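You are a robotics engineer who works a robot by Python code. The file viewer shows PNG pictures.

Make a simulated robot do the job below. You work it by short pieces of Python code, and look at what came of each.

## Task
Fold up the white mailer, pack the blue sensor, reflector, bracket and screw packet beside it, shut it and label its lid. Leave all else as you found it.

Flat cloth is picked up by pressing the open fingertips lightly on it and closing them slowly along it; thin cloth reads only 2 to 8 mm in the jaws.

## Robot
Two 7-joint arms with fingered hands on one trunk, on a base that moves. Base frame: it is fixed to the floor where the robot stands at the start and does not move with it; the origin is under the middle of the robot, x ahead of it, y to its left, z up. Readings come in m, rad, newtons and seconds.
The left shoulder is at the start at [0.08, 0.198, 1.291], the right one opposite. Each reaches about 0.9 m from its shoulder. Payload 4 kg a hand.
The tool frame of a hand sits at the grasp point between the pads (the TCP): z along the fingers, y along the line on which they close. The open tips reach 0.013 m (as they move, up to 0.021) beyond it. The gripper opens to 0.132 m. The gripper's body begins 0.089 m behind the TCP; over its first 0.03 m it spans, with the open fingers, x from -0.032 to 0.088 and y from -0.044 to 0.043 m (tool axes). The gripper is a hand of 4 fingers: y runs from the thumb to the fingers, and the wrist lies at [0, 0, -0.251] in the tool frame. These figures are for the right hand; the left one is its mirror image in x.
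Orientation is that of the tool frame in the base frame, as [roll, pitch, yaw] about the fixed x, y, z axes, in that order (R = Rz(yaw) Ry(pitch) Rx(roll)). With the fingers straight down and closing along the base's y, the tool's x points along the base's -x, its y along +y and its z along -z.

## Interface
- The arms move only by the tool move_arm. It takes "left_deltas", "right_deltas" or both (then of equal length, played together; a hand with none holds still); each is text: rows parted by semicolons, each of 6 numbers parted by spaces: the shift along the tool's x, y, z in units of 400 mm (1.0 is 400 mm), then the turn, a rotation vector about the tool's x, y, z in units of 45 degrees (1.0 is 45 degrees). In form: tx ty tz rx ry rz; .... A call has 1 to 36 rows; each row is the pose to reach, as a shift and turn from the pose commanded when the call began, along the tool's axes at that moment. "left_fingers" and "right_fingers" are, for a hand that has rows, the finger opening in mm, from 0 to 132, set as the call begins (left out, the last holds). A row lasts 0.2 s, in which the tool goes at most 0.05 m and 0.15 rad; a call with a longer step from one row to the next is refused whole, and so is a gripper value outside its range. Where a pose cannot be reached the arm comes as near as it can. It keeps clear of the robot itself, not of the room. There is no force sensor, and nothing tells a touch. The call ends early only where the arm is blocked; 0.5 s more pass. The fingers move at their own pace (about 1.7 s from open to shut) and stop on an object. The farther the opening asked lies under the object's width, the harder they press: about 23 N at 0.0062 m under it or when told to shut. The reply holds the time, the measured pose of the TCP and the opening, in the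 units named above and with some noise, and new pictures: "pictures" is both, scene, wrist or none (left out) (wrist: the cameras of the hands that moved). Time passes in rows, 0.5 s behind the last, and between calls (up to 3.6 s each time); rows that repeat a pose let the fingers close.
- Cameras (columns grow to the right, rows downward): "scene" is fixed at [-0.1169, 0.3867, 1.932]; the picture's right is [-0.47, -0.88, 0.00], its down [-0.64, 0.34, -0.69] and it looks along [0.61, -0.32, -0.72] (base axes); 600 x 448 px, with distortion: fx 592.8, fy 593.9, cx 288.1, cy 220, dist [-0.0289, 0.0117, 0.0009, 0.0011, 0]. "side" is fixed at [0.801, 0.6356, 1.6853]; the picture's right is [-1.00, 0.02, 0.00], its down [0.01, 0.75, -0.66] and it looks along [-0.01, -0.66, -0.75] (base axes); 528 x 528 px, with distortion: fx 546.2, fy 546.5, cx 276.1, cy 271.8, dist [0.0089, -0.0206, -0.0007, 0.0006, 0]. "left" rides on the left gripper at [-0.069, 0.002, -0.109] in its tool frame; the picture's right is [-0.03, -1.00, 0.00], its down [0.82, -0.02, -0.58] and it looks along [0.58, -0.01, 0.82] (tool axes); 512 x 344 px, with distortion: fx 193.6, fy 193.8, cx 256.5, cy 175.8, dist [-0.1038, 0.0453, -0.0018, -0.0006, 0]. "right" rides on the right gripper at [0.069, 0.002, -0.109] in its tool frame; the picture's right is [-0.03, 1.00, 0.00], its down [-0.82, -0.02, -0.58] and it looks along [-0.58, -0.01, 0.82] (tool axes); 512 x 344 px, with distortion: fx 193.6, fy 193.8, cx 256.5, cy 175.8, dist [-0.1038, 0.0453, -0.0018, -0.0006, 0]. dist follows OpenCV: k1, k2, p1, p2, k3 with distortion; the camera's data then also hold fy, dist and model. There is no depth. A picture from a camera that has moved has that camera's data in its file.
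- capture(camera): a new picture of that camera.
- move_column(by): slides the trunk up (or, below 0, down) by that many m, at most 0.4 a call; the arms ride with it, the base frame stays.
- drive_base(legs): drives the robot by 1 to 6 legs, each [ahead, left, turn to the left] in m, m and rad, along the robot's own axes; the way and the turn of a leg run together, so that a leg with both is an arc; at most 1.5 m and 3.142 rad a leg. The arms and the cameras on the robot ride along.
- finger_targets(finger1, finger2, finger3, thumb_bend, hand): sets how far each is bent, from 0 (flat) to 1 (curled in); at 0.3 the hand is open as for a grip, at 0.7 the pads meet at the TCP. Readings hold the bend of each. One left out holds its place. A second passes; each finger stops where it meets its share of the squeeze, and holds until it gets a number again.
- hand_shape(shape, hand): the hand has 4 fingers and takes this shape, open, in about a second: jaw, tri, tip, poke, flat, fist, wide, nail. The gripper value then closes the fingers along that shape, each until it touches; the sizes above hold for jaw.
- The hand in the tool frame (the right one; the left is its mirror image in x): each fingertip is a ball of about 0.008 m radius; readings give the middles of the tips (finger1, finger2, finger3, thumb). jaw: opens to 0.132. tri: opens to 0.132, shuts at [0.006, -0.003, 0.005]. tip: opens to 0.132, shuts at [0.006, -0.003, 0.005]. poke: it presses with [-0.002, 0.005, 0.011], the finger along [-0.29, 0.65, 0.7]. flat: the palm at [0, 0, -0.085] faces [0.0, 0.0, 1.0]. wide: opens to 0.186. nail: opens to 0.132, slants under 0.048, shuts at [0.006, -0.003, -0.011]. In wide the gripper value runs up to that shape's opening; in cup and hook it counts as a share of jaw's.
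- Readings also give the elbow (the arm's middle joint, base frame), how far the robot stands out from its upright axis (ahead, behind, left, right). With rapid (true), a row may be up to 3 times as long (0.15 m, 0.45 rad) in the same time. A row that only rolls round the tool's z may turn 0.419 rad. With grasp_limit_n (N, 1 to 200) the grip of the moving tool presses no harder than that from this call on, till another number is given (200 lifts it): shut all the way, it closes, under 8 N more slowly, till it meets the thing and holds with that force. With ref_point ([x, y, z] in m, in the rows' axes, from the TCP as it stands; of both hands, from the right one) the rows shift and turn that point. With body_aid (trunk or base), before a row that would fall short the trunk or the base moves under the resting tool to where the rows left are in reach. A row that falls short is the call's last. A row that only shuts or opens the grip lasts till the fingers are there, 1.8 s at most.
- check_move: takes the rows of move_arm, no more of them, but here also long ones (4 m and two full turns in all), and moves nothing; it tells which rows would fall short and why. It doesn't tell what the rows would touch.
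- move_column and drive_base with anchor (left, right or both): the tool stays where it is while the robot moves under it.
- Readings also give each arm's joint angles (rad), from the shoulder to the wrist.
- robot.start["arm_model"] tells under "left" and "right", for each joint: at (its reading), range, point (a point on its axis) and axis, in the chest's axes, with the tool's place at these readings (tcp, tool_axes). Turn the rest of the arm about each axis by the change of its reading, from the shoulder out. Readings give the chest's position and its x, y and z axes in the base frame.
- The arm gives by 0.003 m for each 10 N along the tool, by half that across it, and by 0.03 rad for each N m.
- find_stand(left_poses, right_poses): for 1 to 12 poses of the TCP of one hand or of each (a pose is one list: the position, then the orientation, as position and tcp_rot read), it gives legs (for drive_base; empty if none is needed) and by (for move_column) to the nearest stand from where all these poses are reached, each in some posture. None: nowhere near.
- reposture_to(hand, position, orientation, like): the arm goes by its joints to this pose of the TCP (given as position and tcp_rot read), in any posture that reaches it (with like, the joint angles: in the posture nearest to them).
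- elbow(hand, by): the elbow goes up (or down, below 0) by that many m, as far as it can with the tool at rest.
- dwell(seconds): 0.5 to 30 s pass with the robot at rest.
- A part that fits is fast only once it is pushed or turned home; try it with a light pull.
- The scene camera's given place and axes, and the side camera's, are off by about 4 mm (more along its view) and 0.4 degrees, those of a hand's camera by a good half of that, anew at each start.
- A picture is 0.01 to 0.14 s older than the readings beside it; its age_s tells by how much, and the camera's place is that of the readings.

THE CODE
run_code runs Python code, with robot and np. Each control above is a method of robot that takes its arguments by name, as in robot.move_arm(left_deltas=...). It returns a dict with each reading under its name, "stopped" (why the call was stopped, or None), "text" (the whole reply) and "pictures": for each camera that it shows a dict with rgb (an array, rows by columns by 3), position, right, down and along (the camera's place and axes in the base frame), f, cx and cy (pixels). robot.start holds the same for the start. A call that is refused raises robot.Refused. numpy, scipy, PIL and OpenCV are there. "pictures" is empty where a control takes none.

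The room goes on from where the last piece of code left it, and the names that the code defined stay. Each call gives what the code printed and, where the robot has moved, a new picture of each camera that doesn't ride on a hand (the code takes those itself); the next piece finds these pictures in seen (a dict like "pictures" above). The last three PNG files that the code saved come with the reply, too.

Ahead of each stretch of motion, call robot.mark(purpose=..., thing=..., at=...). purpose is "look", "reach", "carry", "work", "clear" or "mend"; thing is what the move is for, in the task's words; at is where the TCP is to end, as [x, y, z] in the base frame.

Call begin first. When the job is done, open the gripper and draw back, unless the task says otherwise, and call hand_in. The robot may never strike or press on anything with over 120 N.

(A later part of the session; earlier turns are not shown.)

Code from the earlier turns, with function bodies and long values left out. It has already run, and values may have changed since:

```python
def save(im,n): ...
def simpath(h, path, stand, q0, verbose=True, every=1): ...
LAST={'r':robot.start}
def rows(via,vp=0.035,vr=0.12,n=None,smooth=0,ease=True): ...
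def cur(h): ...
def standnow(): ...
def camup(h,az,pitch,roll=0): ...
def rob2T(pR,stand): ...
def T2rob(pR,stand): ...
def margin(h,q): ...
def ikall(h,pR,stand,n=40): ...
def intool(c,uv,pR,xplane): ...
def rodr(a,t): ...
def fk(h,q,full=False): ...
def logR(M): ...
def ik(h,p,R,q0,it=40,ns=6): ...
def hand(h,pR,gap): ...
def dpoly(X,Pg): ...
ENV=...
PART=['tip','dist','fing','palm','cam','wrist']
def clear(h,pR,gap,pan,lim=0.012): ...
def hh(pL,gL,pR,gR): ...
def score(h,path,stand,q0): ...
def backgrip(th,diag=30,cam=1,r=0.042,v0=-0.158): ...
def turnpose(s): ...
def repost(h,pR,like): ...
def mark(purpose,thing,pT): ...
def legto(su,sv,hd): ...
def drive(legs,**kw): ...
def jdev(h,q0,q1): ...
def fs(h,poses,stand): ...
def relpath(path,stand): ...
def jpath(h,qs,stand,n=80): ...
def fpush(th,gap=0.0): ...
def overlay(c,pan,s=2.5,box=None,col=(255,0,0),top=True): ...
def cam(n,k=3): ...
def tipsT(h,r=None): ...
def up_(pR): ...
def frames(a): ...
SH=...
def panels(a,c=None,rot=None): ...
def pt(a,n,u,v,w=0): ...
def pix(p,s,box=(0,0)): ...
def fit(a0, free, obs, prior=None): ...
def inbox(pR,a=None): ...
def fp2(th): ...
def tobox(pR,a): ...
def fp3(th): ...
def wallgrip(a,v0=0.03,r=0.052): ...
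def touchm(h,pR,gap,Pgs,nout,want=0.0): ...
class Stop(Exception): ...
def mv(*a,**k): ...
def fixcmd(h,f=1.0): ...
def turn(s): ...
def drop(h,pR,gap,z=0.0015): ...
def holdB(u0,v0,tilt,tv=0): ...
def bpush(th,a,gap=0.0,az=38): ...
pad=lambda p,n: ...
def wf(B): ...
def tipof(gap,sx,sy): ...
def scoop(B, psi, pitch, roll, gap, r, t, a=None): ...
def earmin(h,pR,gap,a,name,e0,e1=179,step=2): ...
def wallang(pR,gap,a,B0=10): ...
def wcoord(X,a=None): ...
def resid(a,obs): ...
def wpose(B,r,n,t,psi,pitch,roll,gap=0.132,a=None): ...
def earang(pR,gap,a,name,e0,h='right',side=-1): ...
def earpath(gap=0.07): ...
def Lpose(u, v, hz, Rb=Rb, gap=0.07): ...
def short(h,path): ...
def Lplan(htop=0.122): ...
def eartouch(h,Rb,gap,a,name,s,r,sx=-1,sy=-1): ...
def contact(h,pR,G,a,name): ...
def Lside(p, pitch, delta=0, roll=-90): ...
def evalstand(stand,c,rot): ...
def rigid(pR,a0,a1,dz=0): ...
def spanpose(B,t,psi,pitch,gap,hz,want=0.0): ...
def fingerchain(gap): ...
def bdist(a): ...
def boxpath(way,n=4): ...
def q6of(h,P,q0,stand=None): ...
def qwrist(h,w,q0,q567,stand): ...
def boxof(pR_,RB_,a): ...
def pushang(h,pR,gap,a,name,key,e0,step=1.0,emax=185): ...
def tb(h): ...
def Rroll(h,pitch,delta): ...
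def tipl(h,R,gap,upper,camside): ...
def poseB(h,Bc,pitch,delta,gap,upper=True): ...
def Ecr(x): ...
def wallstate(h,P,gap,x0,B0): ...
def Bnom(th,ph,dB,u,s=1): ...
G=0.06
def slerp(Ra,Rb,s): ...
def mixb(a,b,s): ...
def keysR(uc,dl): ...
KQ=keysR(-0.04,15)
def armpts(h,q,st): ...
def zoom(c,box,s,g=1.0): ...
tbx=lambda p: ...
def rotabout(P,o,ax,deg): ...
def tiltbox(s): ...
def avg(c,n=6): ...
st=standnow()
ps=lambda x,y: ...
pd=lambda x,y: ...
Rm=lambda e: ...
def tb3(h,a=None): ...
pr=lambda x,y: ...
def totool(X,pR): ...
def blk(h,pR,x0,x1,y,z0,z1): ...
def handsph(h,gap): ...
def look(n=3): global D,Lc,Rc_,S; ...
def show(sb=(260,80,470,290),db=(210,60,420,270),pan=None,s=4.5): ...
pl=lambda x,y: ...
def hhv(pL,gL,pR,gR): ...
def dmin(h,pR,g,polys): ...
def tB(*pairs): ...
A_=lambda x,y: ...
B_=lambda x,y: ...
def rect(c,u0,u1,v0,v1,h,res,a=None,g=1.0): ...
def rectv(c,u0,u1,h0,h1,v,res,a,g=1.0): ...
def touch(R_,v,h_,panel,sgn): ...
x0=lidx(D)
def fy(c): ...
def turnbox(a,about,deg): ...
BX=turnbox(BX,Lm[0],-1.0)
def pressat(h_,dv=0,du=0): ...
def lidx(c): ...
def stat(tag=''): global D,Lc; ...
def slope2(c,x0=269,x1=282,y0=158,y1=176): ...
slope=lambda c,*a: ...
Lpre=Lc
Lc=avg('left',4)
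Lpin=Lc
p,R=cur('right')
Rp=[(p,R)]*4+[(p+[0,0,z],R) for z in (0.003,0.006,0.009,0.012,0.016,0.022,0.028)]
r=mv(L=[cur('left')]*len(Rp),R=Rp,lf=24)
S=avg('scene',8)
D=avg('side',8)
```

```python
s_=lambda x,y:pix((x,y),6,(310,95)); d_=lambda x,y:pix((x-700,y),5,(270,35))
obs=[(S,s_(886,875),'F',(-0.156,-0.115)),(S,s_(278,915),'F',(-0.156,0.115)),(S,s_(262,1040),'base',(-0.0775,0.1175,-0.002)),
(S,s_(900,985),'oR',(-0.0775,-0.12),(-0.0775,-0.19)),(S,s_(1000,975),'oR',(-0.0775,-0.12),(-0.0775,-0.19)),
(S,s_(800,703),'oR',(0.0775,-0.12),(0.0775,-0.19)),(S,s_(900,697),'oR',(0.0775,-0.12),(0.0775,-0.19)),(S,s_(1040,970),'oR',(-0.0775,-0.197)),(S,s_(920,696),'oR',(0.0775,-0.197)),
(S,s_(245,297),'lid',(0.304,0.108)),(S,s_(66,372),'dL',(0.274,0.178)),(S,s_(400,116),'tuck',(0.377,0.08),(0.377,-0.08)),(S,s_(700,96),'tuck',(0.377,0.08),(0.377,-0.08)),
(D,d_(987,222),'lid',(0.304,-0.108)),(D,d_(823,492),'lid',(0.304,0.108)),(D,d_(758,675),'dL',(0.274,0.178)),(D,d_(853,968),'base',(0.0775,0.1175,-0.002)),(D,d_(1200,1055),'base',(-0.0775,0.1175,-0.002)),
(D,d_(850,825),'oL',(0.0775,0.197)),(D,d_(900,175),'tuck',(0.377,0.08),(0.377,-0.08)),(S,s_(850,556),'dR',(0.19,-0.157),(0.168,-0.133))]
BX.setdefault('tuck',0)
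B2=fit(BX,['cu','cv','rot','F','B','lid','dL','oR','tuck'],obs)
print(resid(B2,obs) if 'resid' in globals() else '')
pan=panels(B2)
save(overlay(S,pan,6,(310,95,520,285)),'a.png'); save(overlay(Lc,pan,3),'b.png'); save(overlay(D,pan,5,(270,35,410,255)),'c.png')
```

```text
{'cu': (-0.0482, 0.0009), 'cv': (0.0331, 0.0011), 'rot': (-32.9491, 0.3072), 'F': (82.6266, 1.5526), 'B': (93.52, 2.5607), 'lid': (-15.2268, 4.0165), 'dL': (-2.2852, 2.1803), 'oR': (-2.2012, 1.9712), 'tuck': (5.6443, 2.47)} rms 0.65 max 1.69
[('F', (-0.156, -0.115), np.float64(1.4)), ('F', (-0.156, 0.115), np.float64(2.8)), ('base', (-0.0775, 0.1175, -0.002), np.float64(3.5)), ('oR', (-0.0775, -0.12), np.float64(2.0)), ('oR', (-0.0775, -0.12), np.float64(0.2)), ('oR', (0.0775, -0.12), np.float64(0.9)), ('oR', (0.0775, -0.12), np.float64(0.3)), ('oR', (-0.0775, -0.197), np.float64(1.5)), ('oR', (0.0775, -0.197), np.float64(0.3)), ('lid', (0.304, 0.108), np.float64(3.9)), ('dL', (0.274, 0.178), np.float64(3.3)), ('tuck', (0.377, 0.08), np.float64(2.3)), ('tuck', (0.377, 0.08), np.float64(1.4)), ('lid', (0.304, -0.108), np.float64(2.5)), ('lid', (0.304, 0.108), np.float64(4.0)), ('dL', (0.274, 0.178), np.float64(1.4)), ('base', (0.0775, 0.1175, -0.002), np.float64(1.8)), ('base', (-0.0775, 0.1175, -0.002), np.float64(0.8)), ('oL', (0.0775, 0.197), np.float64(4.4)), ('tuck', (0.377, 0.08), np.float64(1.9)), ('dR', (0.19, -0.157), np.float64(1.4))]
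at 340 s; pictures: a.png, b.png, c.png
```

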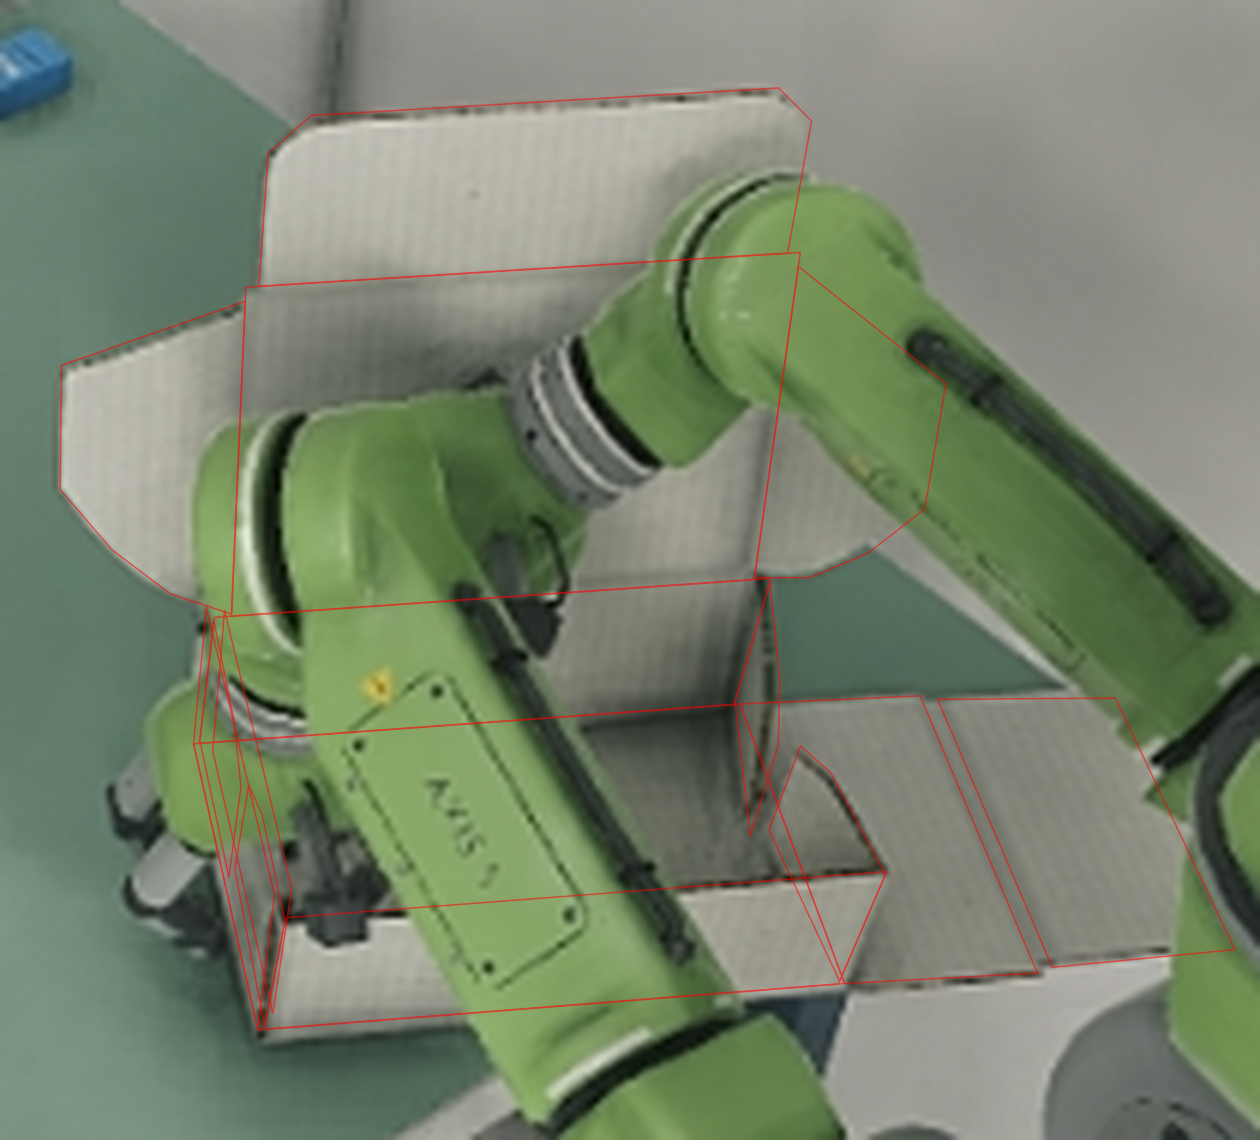

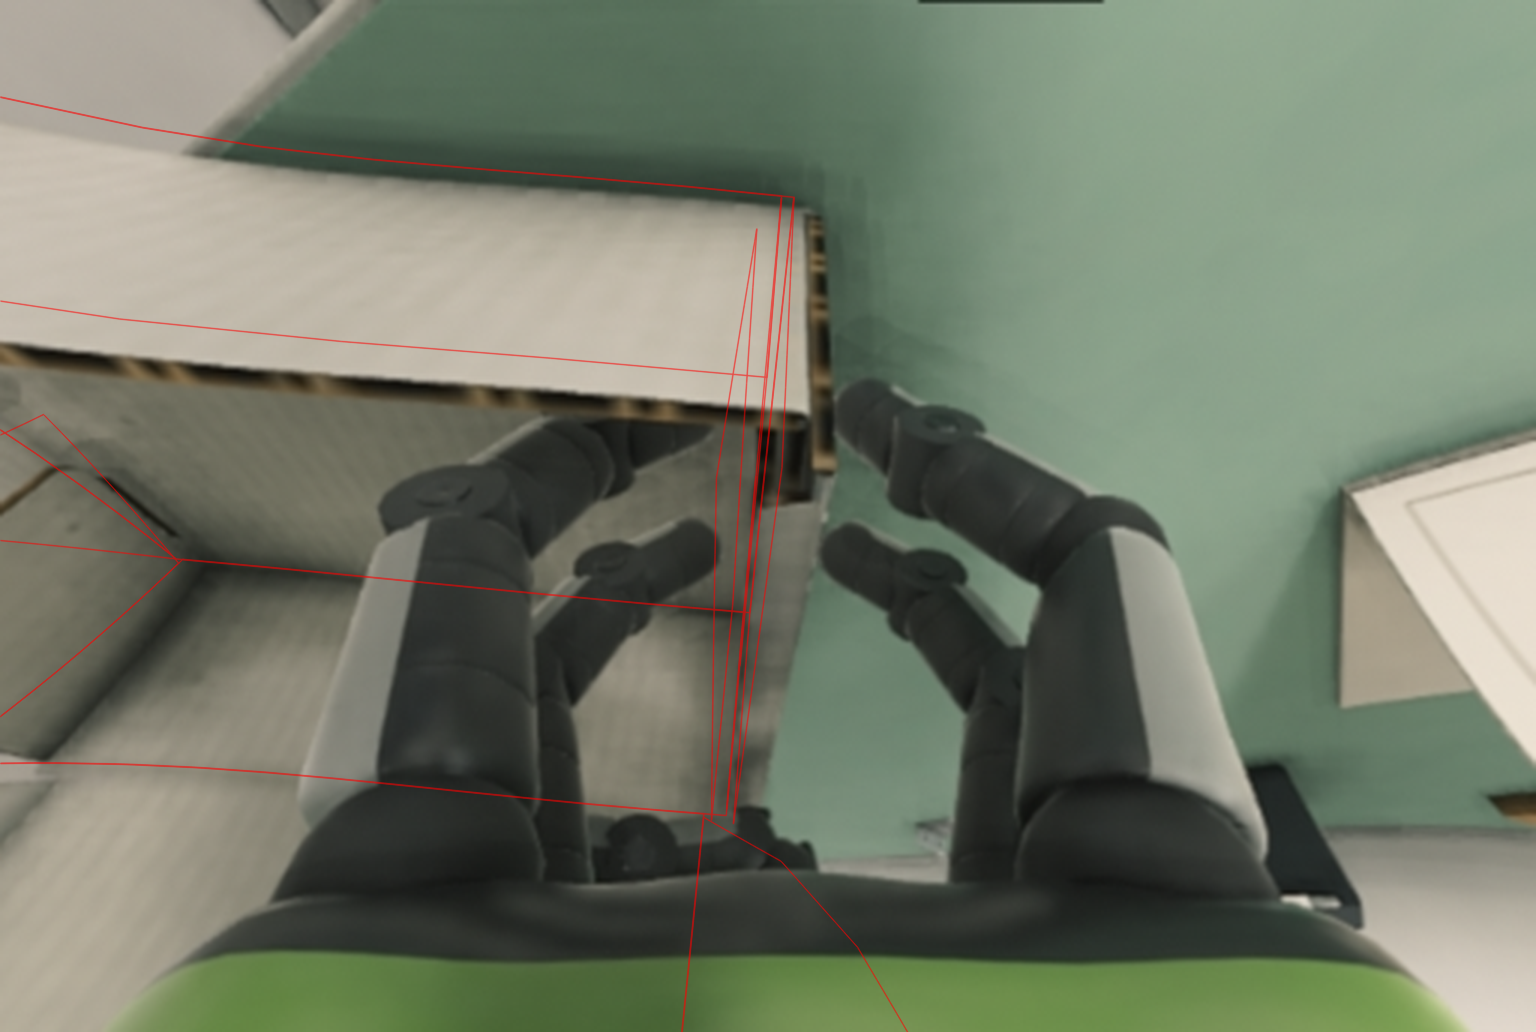

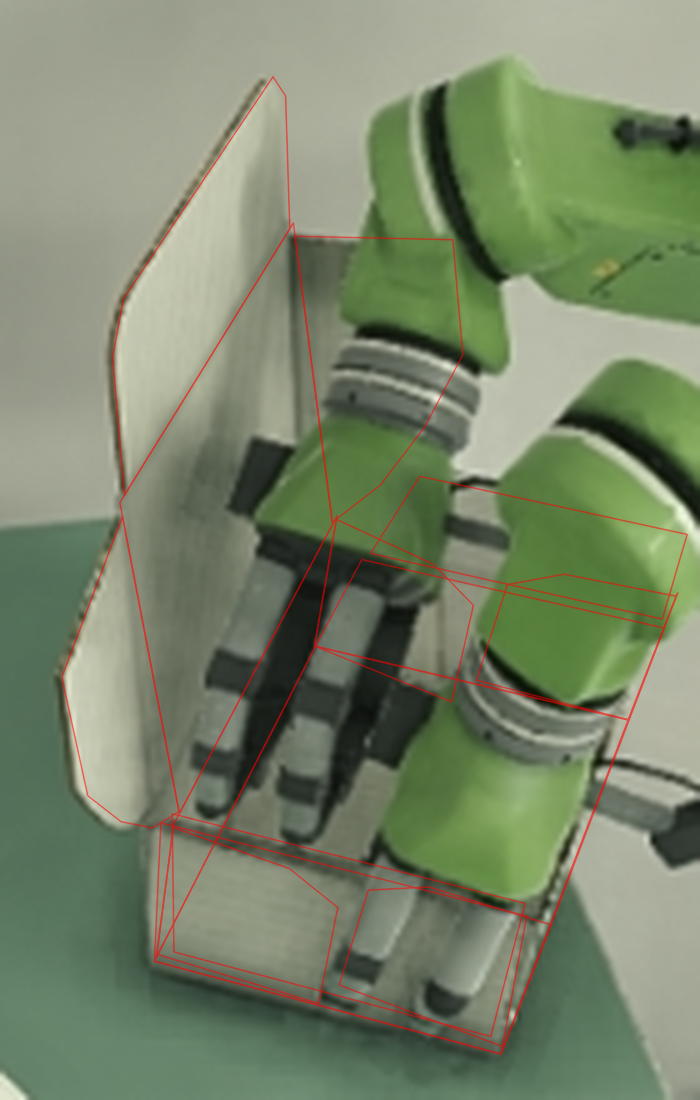

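```python
l_=lambda x,y:pix((x,y),3)
obsL=[(Lc,l_(250,160),'base',(-0.0788,0.1,-0.002),(-0.0788,-0.1,-0.002)),(Lc,l_(500,183),'base',(-0.0788,0.1,-0.002),(-0.0788,-0.1,-0.002)),(Lc,l_(780,208),'base',(-0.0788,0.1,-0.002),(-0.0788,-0.1,-0.002)),
(Lc,l_(50,358),'F',(-0.156,0.1),(-0.156,-0.1)),(Lc,l_(400,388),'F',(-0.156,0.1),(-0.156,-0.1)),(Lc,l_(780,415),'F',(-0.156,0.1),(-0.156,-0.1)),
(Lc,l_(230,570),'base',(-0.076,0.1),(-0.076,-0.1)),(Lc,l_(720,612),'base',(-0.076,0.1),(-0.076,-0.1)),
(Lc,l_(822,472),'oL',(-0.0775,0.197)),(Lc,l_(815,218),'oL',(-0.0775,0.119)),(Lc,l_(770,780),'base',(-0.07,0.119,0.08),(0.07,0.119,0.08)),(Lc,l_(812,560),'base',(-0.07,0.119,0.08),(0.07,0.119,0.08))]
B2=fit(dict(BX,lid=0,tuck=0),['cu','cv','rot','F','B','dL','oR','oL'],obs+obsL)
print(resid(B2,obs+obsL))
B3=fit(dict(BX,lid=0,tuck=0),['cu','cv','rot','F','oL'],obsL)
pan=panels(B2)
save(overlay(S,pan,6,(310,95,520,285)),'a.png'); save(overlay(Lc,pan,3),'b.png'); save(overlay(D,pan,5,(270,35,410,255)),'c.png')
```

```text
{'cu': (-0.0338, 0.0006), 'cv': (0.0254, 0.0006), 'rot': (-32.9833, 0.2428), 'F': (74.8808, 0.617), 'B': (87.8973, 0.2829), 'dL': (2.8857, 1.71), 'oR': (-13.2658, 1.3573), 'oL': (87.3737, 0.9396)} rms 10.03 max 56.94
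[('F', (-0.156, -0.115), np.float64(5.4)), ('F', (-0.156, 0.115), np.float64(2.2)), ('base', (-0.0775, 0.1175, -0.002), np.float64(16.5)), ('oR', (-0.0775, -0.12), np.float64(10.7)), ('oR', (-0.0775, -0.12), np.float64(3.5)), ('oR', (0.0775, -0.12), np.float64(7.9)), ('oR', (0.0775, -0.12), np.float64(1.0)), ('oR', (-0.0775, -0.197), np.float64(12.8)), ('oR', (0.0775, -0.197), np.float64(11.2)), ('lid', (0.304, 0.108), np.float64(5.9)), ('dL', (0.274, 0.178), np.float64(4.8)), ('tuck', (0.377, 0.08), np.float64(1.6)), ('tuck', (0.377, 0.08), np.float64(0.8)), ('lid', (0.304, -0.108), np.float64(3.4)), ('lid', (0.304, 0.108), np.float64(2.3)), ('dL', (0.274, 0.178), np.float64(2.6)), ('base', (0.0775, 0.1175, -0.002), np.float64(16.3)), ('base', (-0.0775, 0.1175, -0.002), np.float64(16.3)), ('oL', (0.0775, 0.197), np.float64(12.9)), ('tuck', (0.377, 0.08), np.float64(5.2)), ('dR', (0.19, -0.157), np.float64(8.9)), ('base', (-0.0788, 0.1, -0.002), np.float64(10.8)), ('base', (-0.0788, 0.1, -0.002), np.float64(11.1)), ('base', (-0.0788, 0.1, -0.002), np.float64(11.1)), ('F', (-0.156, 0.1), np.float64(1.2)), ('F', (-0.156, 0.1), np.float64(0.7)), ('F', (-0.156, 0.1), np.float64(0.1)), ('base', (-0.076, 0.1), np.float64(74.7)), ('base', (-0.076, 0.1), np.float64(73.7)), ('oL', (-0.0775, 0.197), np.float64(11.7)), ('oL', (-0.0775, 0.119), np.float64(12.9)), ('base', (-0.07, 0.119, 0.08), np.float64(4.7)), ('base', (-0.07, 0.119, 0.08), np.float64(2.5))]
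{'cu': (-0.0041, 0.001), 'cv': (0.0282, 0.0008), 'rot': (-19.3521, 0.5219), 'F': (70.8167, 0.6608), 'oL': (83.1102, 1.0767)} rms 17.55 max 56.00
at 340 s; pictures: a.png, b.png, c.png
```

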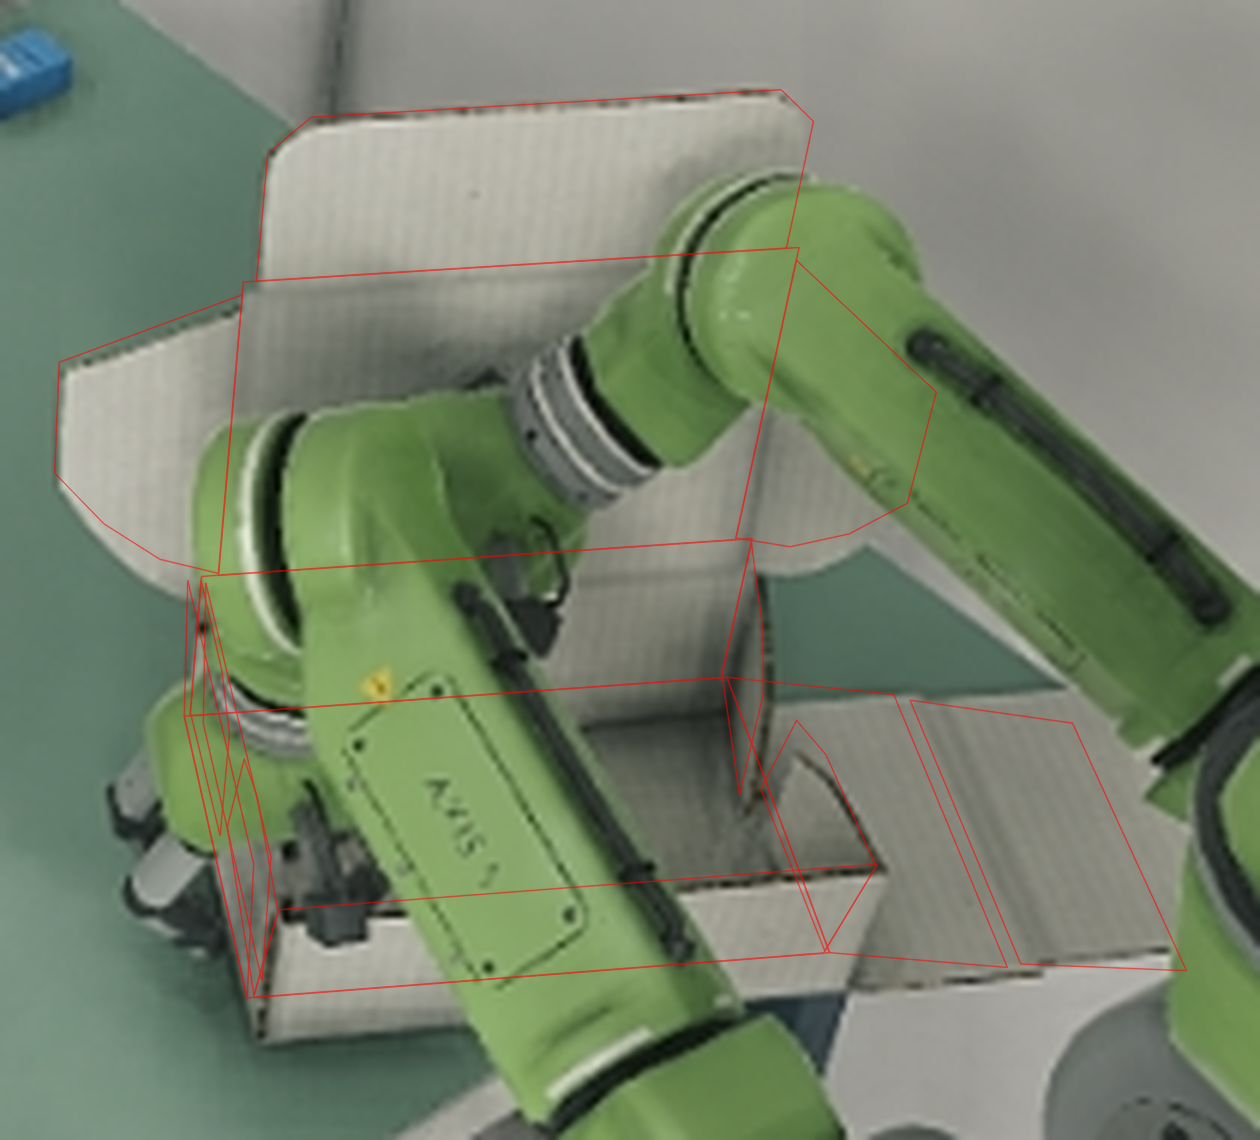

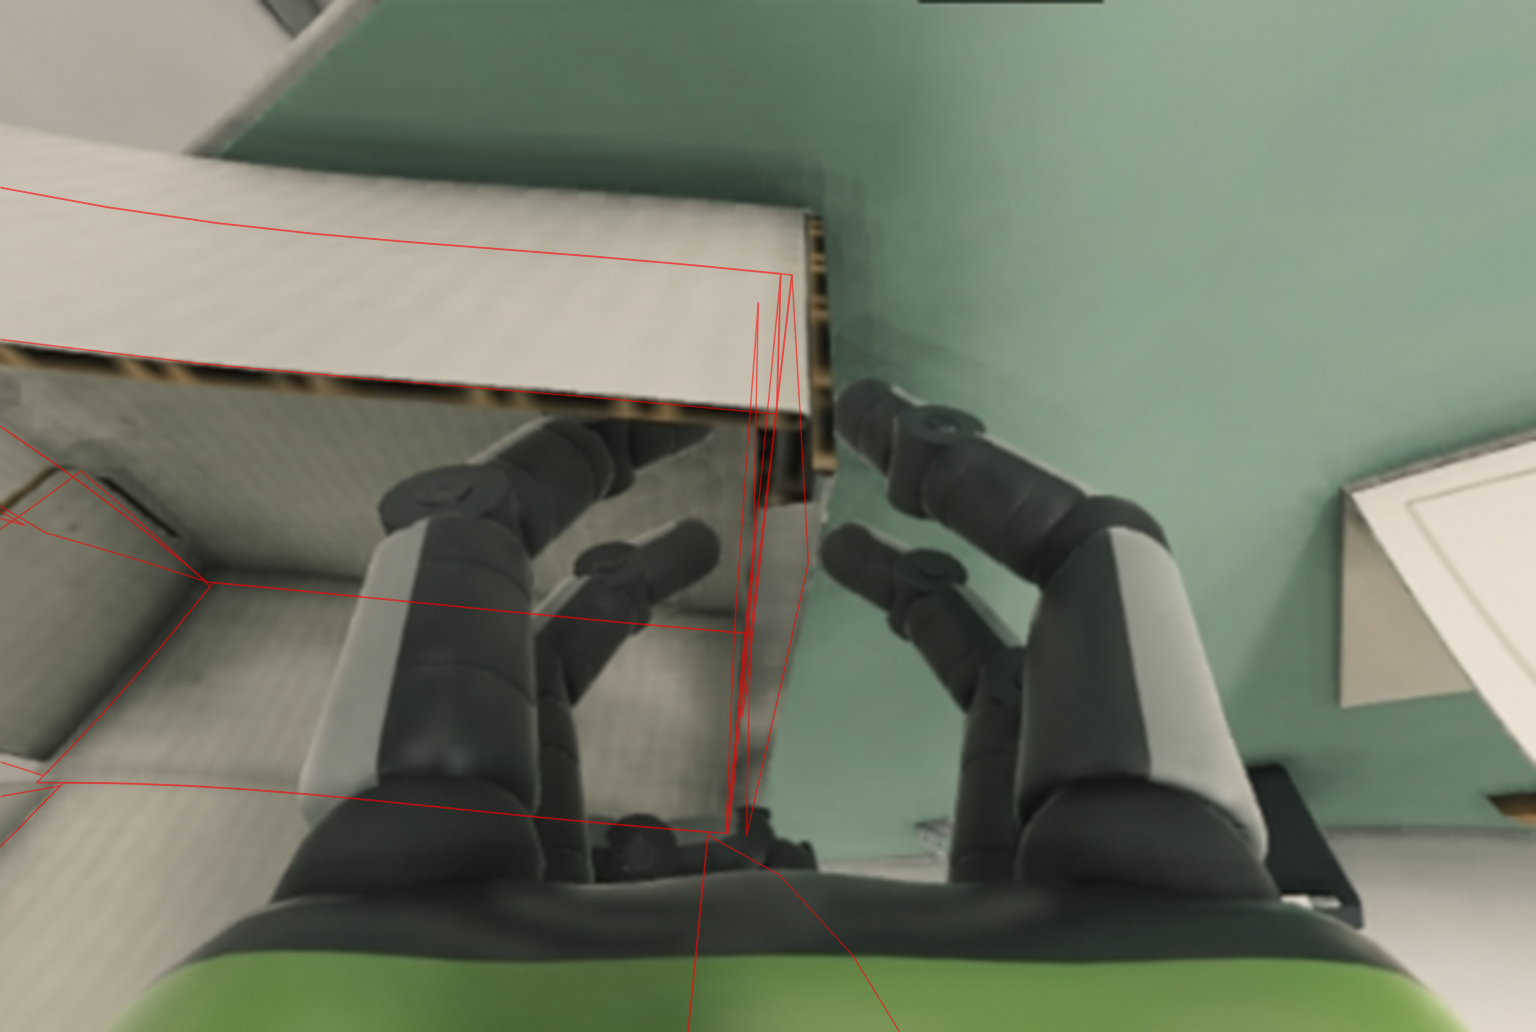

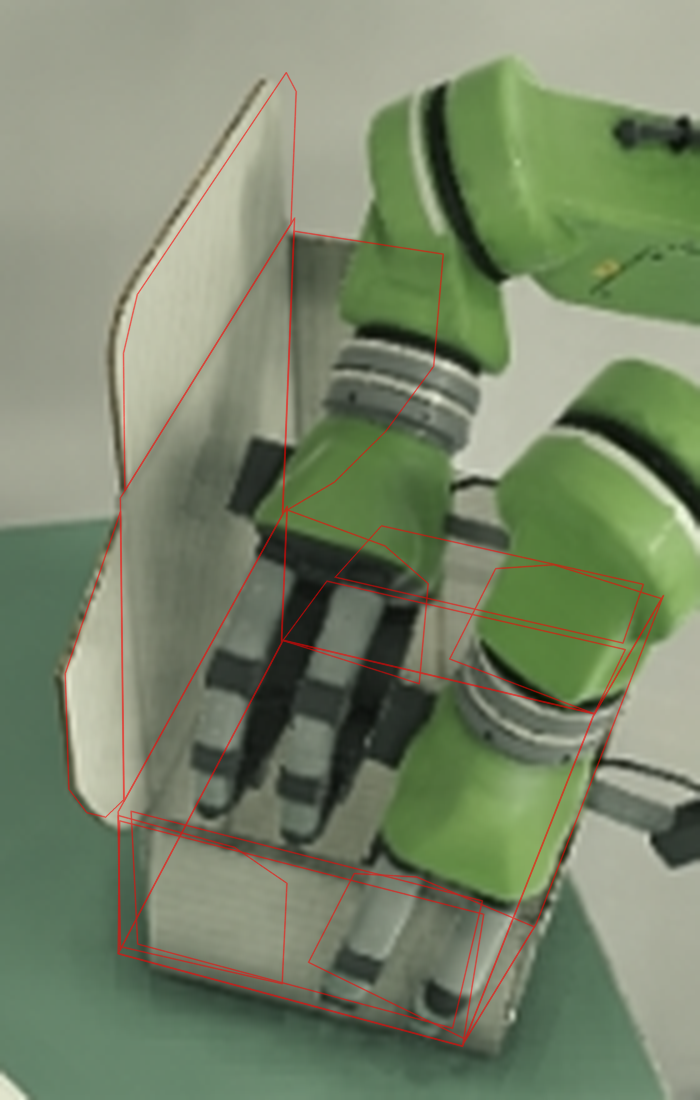

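```python
obsL[6]=(Lc,l_(230,570),'base',(0.076,0.1),(0.076,-0.1)); obsL[7]=(Lc,l_(720,612),'base',(0.076,0.1),(0.076,-0.1))
obsL.append((Lc,l_(203,566),'base',(0.076,-0.113)))
B2=fit(dict(BX,lid=0,tuck=0),['cu','cv','rot','F','B','dL','oR','oL','lid'],obs+obsL)
print([(a,float(c)) for a,b,c in resid(B2,obs+obsL)])
B3=fit(dict(BX,lid=0,tuck=0),['cu','cv','rot','F','oL'],obsL)
pan=panels(B2)
save(overlay(S,pan,5,(310,95,520,285)),'a.png'); save(overlay(Lc,pan,2.5),'b.png')
```

```text
{'cu': (-0.0444, 0.0005), 'cv': (0.0337, 0.0006), 'rot': (-32.9111, 0.2157), 'F': (83.5571, 0.6644), 'B': (91.4808, 2.663), 'dL': (-2.1095, 2.0796), 'oR': (-3.9278, 1.5076), 'oL': (88.6293, 0.9383), 'lid': (-9.9239, 3.9757)} rms 1.03 max 2.77
[('F', 5.6), ('F', 2.2), ('base', 6.9), ('oR', 3.7), ('oR', 1.1), ('oR', 2.4), ('oR', 0.8), ('oR', 5.1), ('oR', 4.2), ('lid', 3.8), ('dL', 5.2), ('tuck', 3.4), ('tuck', 2.7), ('lid', 4.3), ('lid', 4.4), ('dL', 2.0), ('base', 3.2), ('base', 3.8), ('oL', 1.1), ('tuck', 1.0), ('dR', 1.1), ('base', 1.8), ('base', 1.6), ('base', 1.6), ('F', 1.2), ('F', 0.8), ('F', 0.2), ('base', 2.0), ('base', 0.2), ('oL', 1.9), ('oL', 2.2), ('base', 3.5), ('base', 1.3), ('base', 2.5)]
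{'cu': (-0.0419, 0.0006), 'cv': (0.035, 0.0007), 'rot': (-32.4227, 0.3196), 'F': (83.6598, 0.743), 'oL': (89.7474, 1.077)} rms 0.52 max 1.54
at 340 s; pictures: a.png, b.png
```

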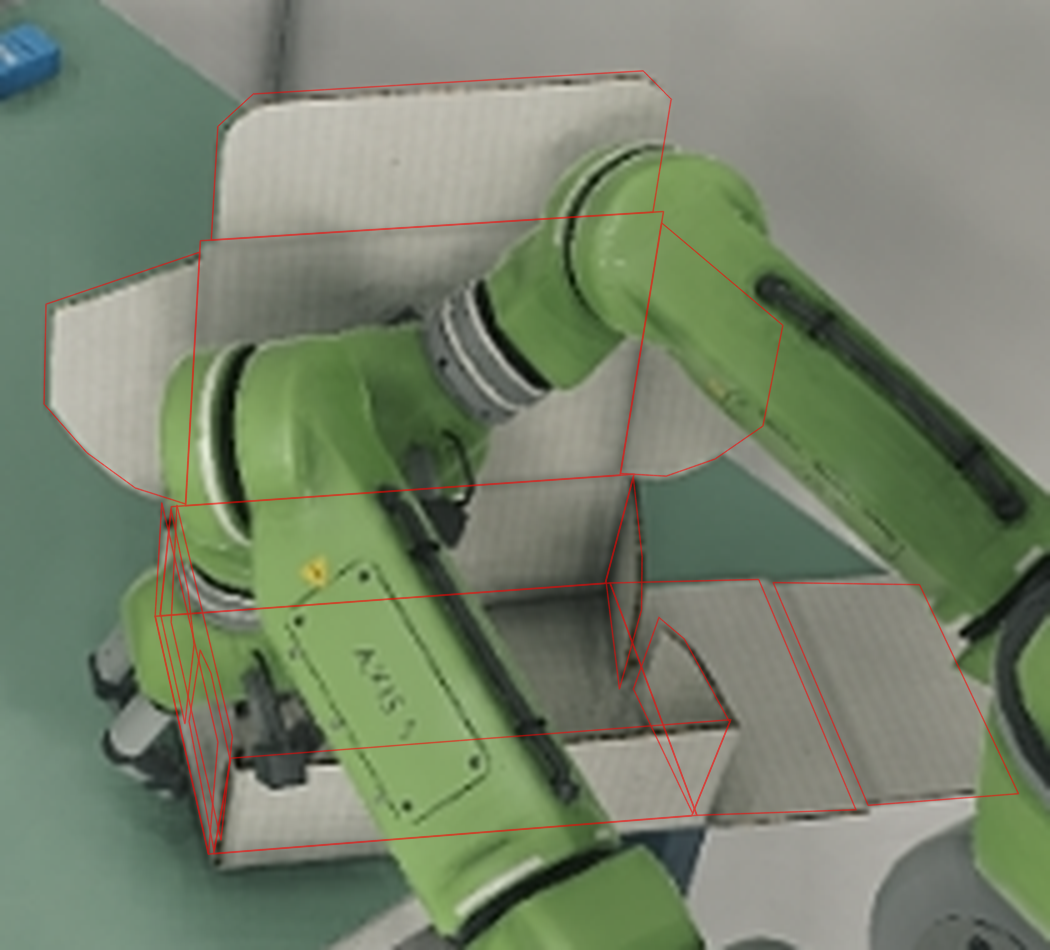

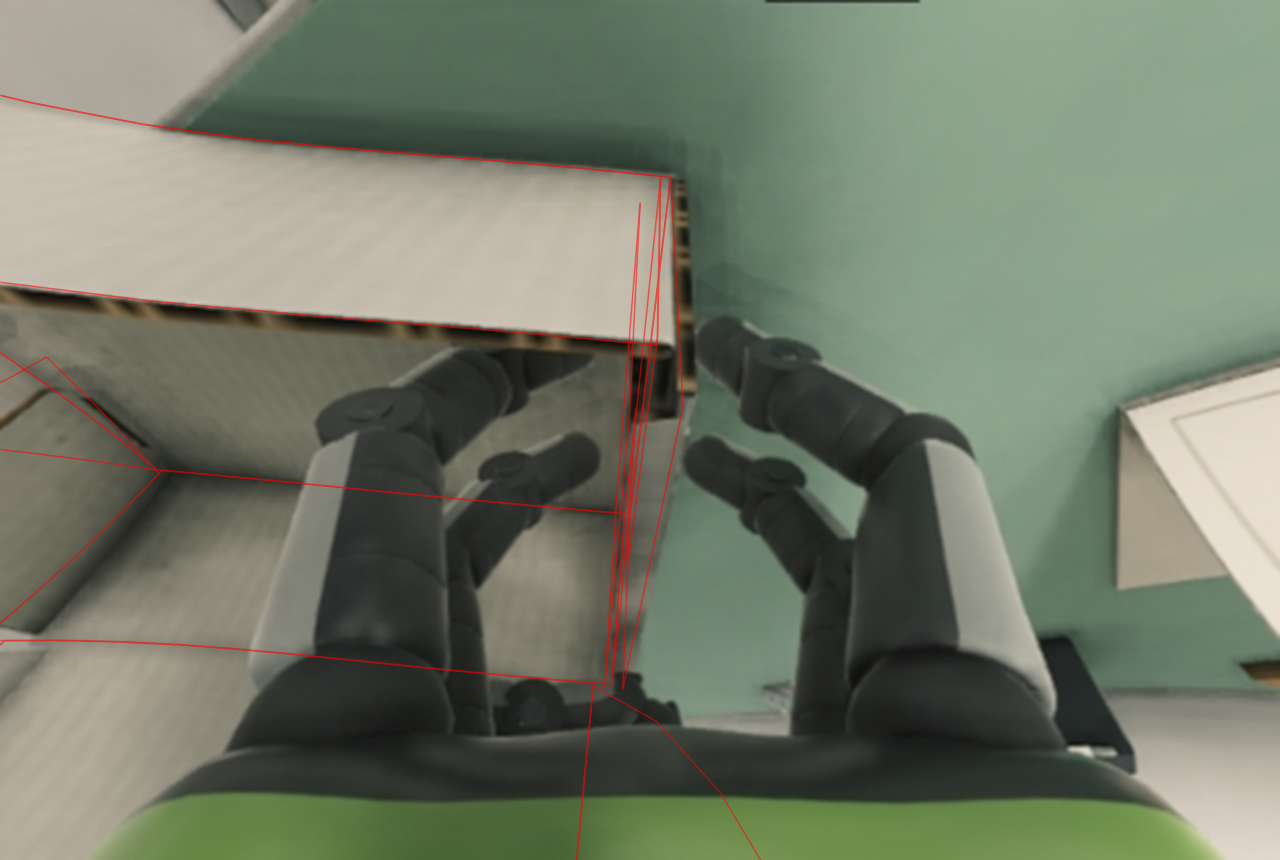

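```python
PINL=tobox(cur('left'),BX); PRESSR=tobox(pressat(0.090),BX)
BX.update(cu=-0.043,cv=0.035,rot=-32.6,F=84,B=86,lid=-3,dL=0,oR=-2,tuck=0)
mir=lambda pR:(pR[0]*[1,-1,1],np.diag([1,-1,1.])@pR[1]@np.diag([-1,1,1.]))
PINR=mir(PINL); PRESSL=mir(PRESSR)
print(PINL[0],np.round(PINL[1],2),PRESSR[0],np.round(PRESSR[1],2))
print({k:np.round(v,3).tolist() for k,v in ENV.items()})
qL=np.array(LAST['r']['left_joint angles']); qR=np.array(LAST['r']['right_joint angles']); st=standnow()
print([np.round(x,4) for x in fingerchain(0.0)],[np.round(x,4) for x in fingerchain(0.044)],[np.round(x,4) for x in fingerchain(0.1)])
r0=tobox(cur('right'),BX)
RF=camup('right',90,20,0)
viaR=[r0,(np.array([0.025,0.05,0.155]),r0[1]),(np.array([-0.01,-0.08,0.185]),slerp(r0[1],RF,0.45)),(np.array([0.0,-0.185,0.18]),slerp(r0[1],RF,0.85)),(np.array([0.065,-0.20,0.17]),RF),(np.array([0.084,-0.17,0.167]),RF),(np.array([0.084,-0.075,0.167]),RF)]
pR=[inbox(x) for x in rows(viaR,smooth=6)]
q,e=simpath('right',pR,st,qR,every=2)
pan=panels(BX)
for i,x in enumerate(pR): print(i,clear('right',x,0.044,pan),round(hhv(cur('left'),0.024,x,0.044 if i>3 else 0),3))
viaK=[viaR[-1],(np.array([0.08,-0.17,0.167]),RF),(np.array([0.0,-0.25,0.13]),slerp(RF,KQ[0][1],0.4)),(np.array([-0.10,-0.29,0.04]),slerp(RF,KQ[0][1],0.8)),(np.array([-0.11,-0.29,-0.05]),KQ[0][1]),KQ[0]]
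pK=[inbox(x) for x in rows(viaK,smooth=6)]
q,e=simpath('right',pK,st,q,every=2)
q,e=simpath('right',[inbox(x) for x in rows(KQ+[PINR],vp=0.02,vr=0.1)],st,q,every=3)
Lh=(np.array([-0.012,0.075,0.005]),Rroll('left',90,0))
q2,e=simpath('left',[inbox(x) for x in rows([tobox(cur('left'),BX),Lh,(Lh[0]+[0,0,0.11],Lh[1]),PRESSL])],st,qL,every=3)
```

```text
[-0.0255  0.1117  0.0359] [[ 0.97  0.04  0.24]
 [ 0.05 -1.   -0.02]
 [ 0.24  0.03 -0.97]] [0.0355 0.1098 0.0964] [[-0.99  0.07  0.07]
 [ 0.1   0.7   0.7 ]
 [ 0.    0.71 -0.71]]
{'table': [[-0.122, -0.229, -0.002], [0.551, -0.255, -0.002], [0.6, 1.0, -0.002], [-0.074, 1.0, -0.002]], 'tfront': [[-0.122, -0.229, -0.002], [-0.074, 1.0, -0.002], [-0.074, 1.0, -0.04], [-0.122, -0.229, -0.04]], 'board': [[0.029, 0.696, 0.004], [0.094, 0.282, 0.004], [0.244, 0.305, 0.262], [0.177, 0.721, 0.263]], 'wall': [[-1.0, -0.412, -1.0], [0.62, -0.475, -1.0], [0.62, -0.475, 1.0], [-1.0, -0.412, 1.0]], 'bwall': [[0.57, -0.475, -1.0], [0.62, 1.0, -1.0], [0.62, 1.0, 1.0], [0.57, -0.475, 1.0]]}
[array([ 0.028, -0.097]), array([ 0.037, -0.047]), array([ 0.0212, -0.0138]), array([0.008, 0.005])] [array([ 0.028, -0.097]), array([ 0.0447, -0.0493]), array([ 0.039 , -0.0162]), array([0.03 , 0.005])] [array([ 0.028, -0.097]), array([ 0.0544, -0.0523]), array([ 0.0613, -0.0178]), array([0.058, 0.005])]
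0 [0.036 0.101 0.114] e0.0000 [-0.5   0.52  0.42  1.04  1.02 -1.65 -0.21] elb [-0.37 -0.08  0.2 ] wr [-0.07 -0.04  0.29]
2 [0.001 0.061 0.155] e0.0000 [-0.42  0.37  0.59  1.18  1.17 -1.88 -0.04] elb [-0.38 -0.1   0.2 ] wr [-0.11 -0.08  0.33]
4 [-0.033  0.029  0.166] e0.0000 [-0.33  0.24  0.7   1.24  1.35 -2.    0.2 ] elb [-0.41 -0.12  0.19] wr [-0.14 -0.13  0.33]
6 [-0.065 -0.     0.176] e0.0000 [-0.23  0.11  0.79  1.3   1.52 -2.08  0.43] elb [-0.43 -0.14  0.18] wr [-0.17 -0.17  0.33]
8 [-0.096 -0.031  0.184] e0.0000 [-0.12  0.    0.86  1.35  1.68 -2.15  0.64] elb [-0.46 -0.15  0.17] wr [-0.2  -0.21  0.33]
10 [-0.114 -0.065  0.183] e0.0000 [-0.   -0.06  0.88  1.35  1.82 -2.18  0.81] elb [-0.47 -0.16  0.17] wr [-0.22 -0.26  0.31]
12 [-0.132 -0.1    0.181] e0.0000 [ 0.11 -0.11  0.88  1.35  1.94 -2.21  0.97] elb [-0.49 -0.17  0.16] wr [-0.24 -0.3   0.29]
14 [-0.125 -0.139  0.176] e0.0000 [ 0.21 -0.05  0.84  1.27  2.01 -2.2   1.09] elb [-0.49 -0.19  0.16] wr [-0.25 -0.34  0.27]
16 [-0.069 -0.153  0.168] e0.0000 [ 0.18  0.15  0.7   1.1   1.92 -2.05  1.06] elb [-0.45 -0.2   0.17] wr [-0.2  -0.35  0.25]
18 [-0.029 -0.099  0.167] e0.0000 [ 0.04  0.22  0.63  1.1   1.78 -1.87  1.01] elb [-0.43 -0.18  0.17] wr [-0.16 -0.3   0.25]
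20 [-0.013 -0.073  0.167] e0.0000 [-0.02  0.25  0.6   1.09  1.72 -1.8   0.99] elb [-0.42 -0.18  0.18] wr [-0.14 -0.27  0.25]
0 [] 0.016
1 [] 0.022
2 [] 0.031
3 [] 0.045
4 [] 0.056
5 [] 0.075
6 [] 0.095
7 [] 0.116
8 [] 0.137
9 ['dR/fing 10'] 0.157
10 ['dR/fing -6'] 0.177
11 ['dR/dist -6'] 0.198
12 ['dR/tip 1'] 0.219
13 ['dR/tip 11'] 0.238
14 [] 0.249
15 [] 0.258
16 ['dR/tip 5'] 0.242
17 ['dR/dist -9'] 0.213
18 ['lid/tip 9', 'dR/fing -10'] 0.183
19 ['lid/tip 9', 'dR/fing -10'] 0.165
20 ['lid/tip 9', 'dR/fing -10'] 0.157
0 [-0.022 -0.087  0.167] e0.0000 [ 0.01  0.23  0.61  1.11  1.75 -1.84  1.01] elb [-0.43 -0.18  0.17] wr [-0.15 -0.29  0.25]
2 [-0.063 -0.143  0.166] e0.0000 [ 0.15  0.17  0.64  1.15  1.9  -2.02  1.06] elb [-0.45 -0.2   0.17] wr [-0.19 -0.34  0.25]
4 [-0.107 -0.16   0.154] e0.0000 [ 0.23  0.03  0.66  1.31  1.94 -2.1   0.89] elb [-0.49 -0.19  0.15] wr [-0.24 -0.35  0.24]
6 [-0.148 -0.169  0.14 ] e0.0000 [ 0.3  -0.1   0.66  1.46  1.98 -2.14  0.67] elb [-0.52 -0.18  0.13] wr [-0.29 -0.35  0.23]
8 [-0.189 -0.173  0.12 ] e0.0000 [ 0.39 -0.23  0.63  1.59  2.01 -2.17  0.41] elb [-0.56 -0.15  0.12] wr [-0.34 -0.35  0.21]
10 [-0.228 -0.166  0.087] e0.0000 [ 0.46 -0.36  0.56  1.7   2.01 -2.15  0.06] elb [-0.6  -0.12  0.11] wr [-0.39 -0.34  0.17]
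12 [-0.268 -0.158  0.053] e0.0000 [ 0.56 -0.47  0.49  1.76  2.04 -2.17 -0.3 ] elb [-0.63 -0.08  0.1 ] wr [-0.44 -0.33  0.13]
14 [-0.287 -0.153 -0.   ] e0.0000 [ 0.62 -0.48  0.38  1.69  2.02 -2.13 -0.76] elb [-0.64 -0.06  0.1 ] wr [-0.46 -0.32  0.07]
16 [-0.268 -0.158 -0.056] e0.0000 [ 0.58 -0.36  0.28  1.48  1.96 -1.98 -1.18] elb [-0.62 -0.08  0.09] wr [-0.45 -0.32  0.01]
18 [-0.218 -0.175 -0.068] e0.0000 [ 0.48 -0.22  0.29  1.29  1.9  -1.83 -1.26] elb [-0.59 -0.12  0.09] wr [-0.4  -0.34 -0.01]
19 [-0.208 -0.179 -0.07 ] e0.0000 [ 0.46 -0.19  0.3   1.24  1.89 -1.81 -1.28] elb [-0.59 -0.13  0.09] wr [-0.39 -0.34 -0.01]
0 [-0.208 -0.179 -0.06 ] e0.0000 [ 0.46 -0.22  0.33  1.26  1.9  -1.82 -1.25] elb [-0.59 -0.13  0.1 ] wr [-0.39 -0.34  0.  ]
3 [-0.206 -0.175 -0.002] e0.0000 [ 0.45 -0.32  0.46  1.41  1.91 -1.86 -1.06] elb [-0.6  -0.12  0.1 ] wr [-0.39 -0.34  0.06]
6 [-0.192 -0.154  0.05 ] e0.0000 [ 0.37 -0.39  0.54  1.55  1.87 -1.8  -0.91] elb [-0.6  -0.11  0.11] wr [-0.37 -0.32  0.11]
9 [-0.166 -0.113  0.082] e0.0000 [ 0.21 -0.4   0.57  1.64  1.75 -1.64 -0.84] elb [-0.6  -0.11  0.11] wr [-0.35 -0.27  0.14]
12 [-0.137 -0.069  0.091] e0.0000 [-0.   -0.36  0.64  1.68  1.46 -1.62 -0.63] elb [-0.58 -0.12  0.11] wr [-0.3  -0.22  0.2 ]
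15 [-0.122 -0.046  0.081] e0.0000 [-0.17 -0.25  0.73  1.61  1.24 -1.84 -0.36] elb [-0.54 -0.13  0.13] wr [-0.26 -0.18  0.25]
18 [-0.115 -0.036  0.071] e0.0000 [-0.31 -0.11  0.81  1.44  1.14 -2.14 -0.12] elb [-0.49 -0.12  0.15] wr [-0.21 -0.13  0.28]
21 [-0.114 -0.034  0.058] e0.0000 [-0.44  0.01  0.88  1.21  1.06 -2.38  0.06] elb [-0.45 -0.1   0.18] wr [-0.17 -0.08  0.3 ]
24 [-0.124 -0.044  0.038] e0.0000 [-0.56 -0.01  0.86  1.21  0.76 -2.37  0.09] elb [-0.46 -0.08  0.17] wr [-0.18 -0.02  0.28]
25 [-0.125 -0.045  0.036] e0.0000 [-0.58 -0.01  0.86  1.21  0.72 -2.36  0.09] elb [-0.46 -0.08  0.17] wr [-0.18 -0.02  0.28]
0 [-0.008  0.136  0.029] e0.0000 [ 0.14 -0.17  1.19  0.93  0.87 -2.21 -1.08] elb [-0.34  0.23  0.2 ] wr [-0.05  0.17  0.28]
3 [-0.013  0.105  0.048] e0.0000 [ 0.03  0.06  1.15  0.71  0.97 -2.49 -0.84] elb [-0.3   0.2   0.23] wr [-0.01  0.1   0.3 ]
6 [-0.021  0.078  0.112] e0.0000 [ 0.03  0.11  1.39  0.47  1.21 -2.62 -0.67] elb [-0.29  0.2   0.28] wr [-0.01  0.1   0.36]
9 [-0.047 -0.     0.104] e0.0000 [ 0.03  0.15  1.24  0.51  1.5  -2.53 -0.57] elb [-0.28  0.19  0.26] wr [0.   0.1  0.33]
12 [-0.07  -0.069  0.097] e0.0000 [ 0.01  0.19  1.    0.67  1.67 -2.37 -0.57] elb [-0.28  0.19  0.23] wr [0.01 0.08 0.28]
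13 [-0.072 -0.077  0.096] e0.0000 [ 0.    0.2   0.95  0.7   1.69 -2.35 -0.57] elb [-0.28  0.19  0.22] wr [0.01 0.08 0.27]
at 340 s; pictures: none, as the robot has not moved
```

```python
viaR=[r0,(np.array([0.028,0.06,0.15]),r0[1]),(np.array([-0.025,-0.07,0.185]),slerp(r0[1],RF,0.4)),(np.array([-0.02,-0.175,0.185]),slerp(r0[1],RF,0.8)),(np.array([0.06,-0.205,0.172]),RF),(np.array([0.084,-0.178,0.167]),RF)]
pR=[inbox(x) for x in rows(viaR,smooth=6)]
l0=tobox(cur('left'),BX)
Lh=(np.array([-0.012,0.076,0.0075]),Rroll('left',90,0))
pL=[inbox(l0)]*4+[inbox(x) for x in rows([l0,(np.array([-0.018,0.10,0.028]),slerp(l0[1],Lh[1],0.6)),(Lh[0]+[0,0,0.012],Lh[1])],n=len(pR)-4,smooth=4)]
for i,(x,y) in enumerate(zip(pR,pL)):
    gl=min(0.1,0.024+0.012*i); gr=min(0.044,0.012*i)
    print(i,np.round(tobox(x,BX)[0],3),clear('right',x,gr,pan),clear('left',y,gl,pan,0.006),round(hhv(y,gl,x,gr),3))
print(short('right',pR),short('left',pL))
print(clear('left',inbox(Lh),0.1,pan))
```

```text
0 [0.031 0.099 0.115] [] ['oL/tip 5'] 0.016
1 [0.029 0.074 0.137] [] [] 0.022
2 [0.022 0.046 0.154] [] [] 0.029
3 [0.013 0.022 0.16 ] [] [] 0.038
4 [ 0.003 -0.002  0.167] [] [] 0.053
5 [-0.007 -0.026  0.173] [] [] 0.072
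6 [-0.017 -0.05   0.18 ] [] [] 0.091
7 [-0.024 -0.072  0.184] [] [] 0.108
8 [-0.024 -0.092  0.185] [] [] 0.126
9 [-0.023 -0.112  0.185] [] [] 0.144
10 [-0.022 -0.131  0.185] ['dR/fing 7'] [] 0.161
11 [-0.021 -0.15   0.185] [] [] 0.178
12 [-0.019 -0.169  0.185] [] [] 0.195
13 [ 0.001 -0.183  0.182] [] [] 0.209
14 [ 0.03  -0.194  0.177] [] ['oL/fing 4'] 0.217
15 [ 0.062 -0.197  0.171] [] ['eFL/fing 2', 'oL/fing -0', 'iL/fing 5'] 0.218
16 [ 0.077 -0.185  0.168] [] ['base/tip 6', 'eFL/fing 0', 'oL/fing -3', 'iL/fing 2'] 0.206
17 [ 0.084 -0.178  0.167] [] ['base/tip 5', 'eFL/fing -1', 'eBL/fing 5', 'oL/fing -4', 'iL/fing 1'] 0.199
every row is in reach left hand would fall short: row 16, 17, 18 (row 16: the arm would meet the other arm; short by 0.003 m and 0.017 rad; the last pose is in reach with the trunk moved by -0.05 m; with body_aid the robot looks for
['base/tip -7', 'eFL/fing -7', 'eBL/fing -1', 'oL/fing -10', 'iL/fing -5', 'table/tip -3']
at 340 s; pictures: scene, side
```

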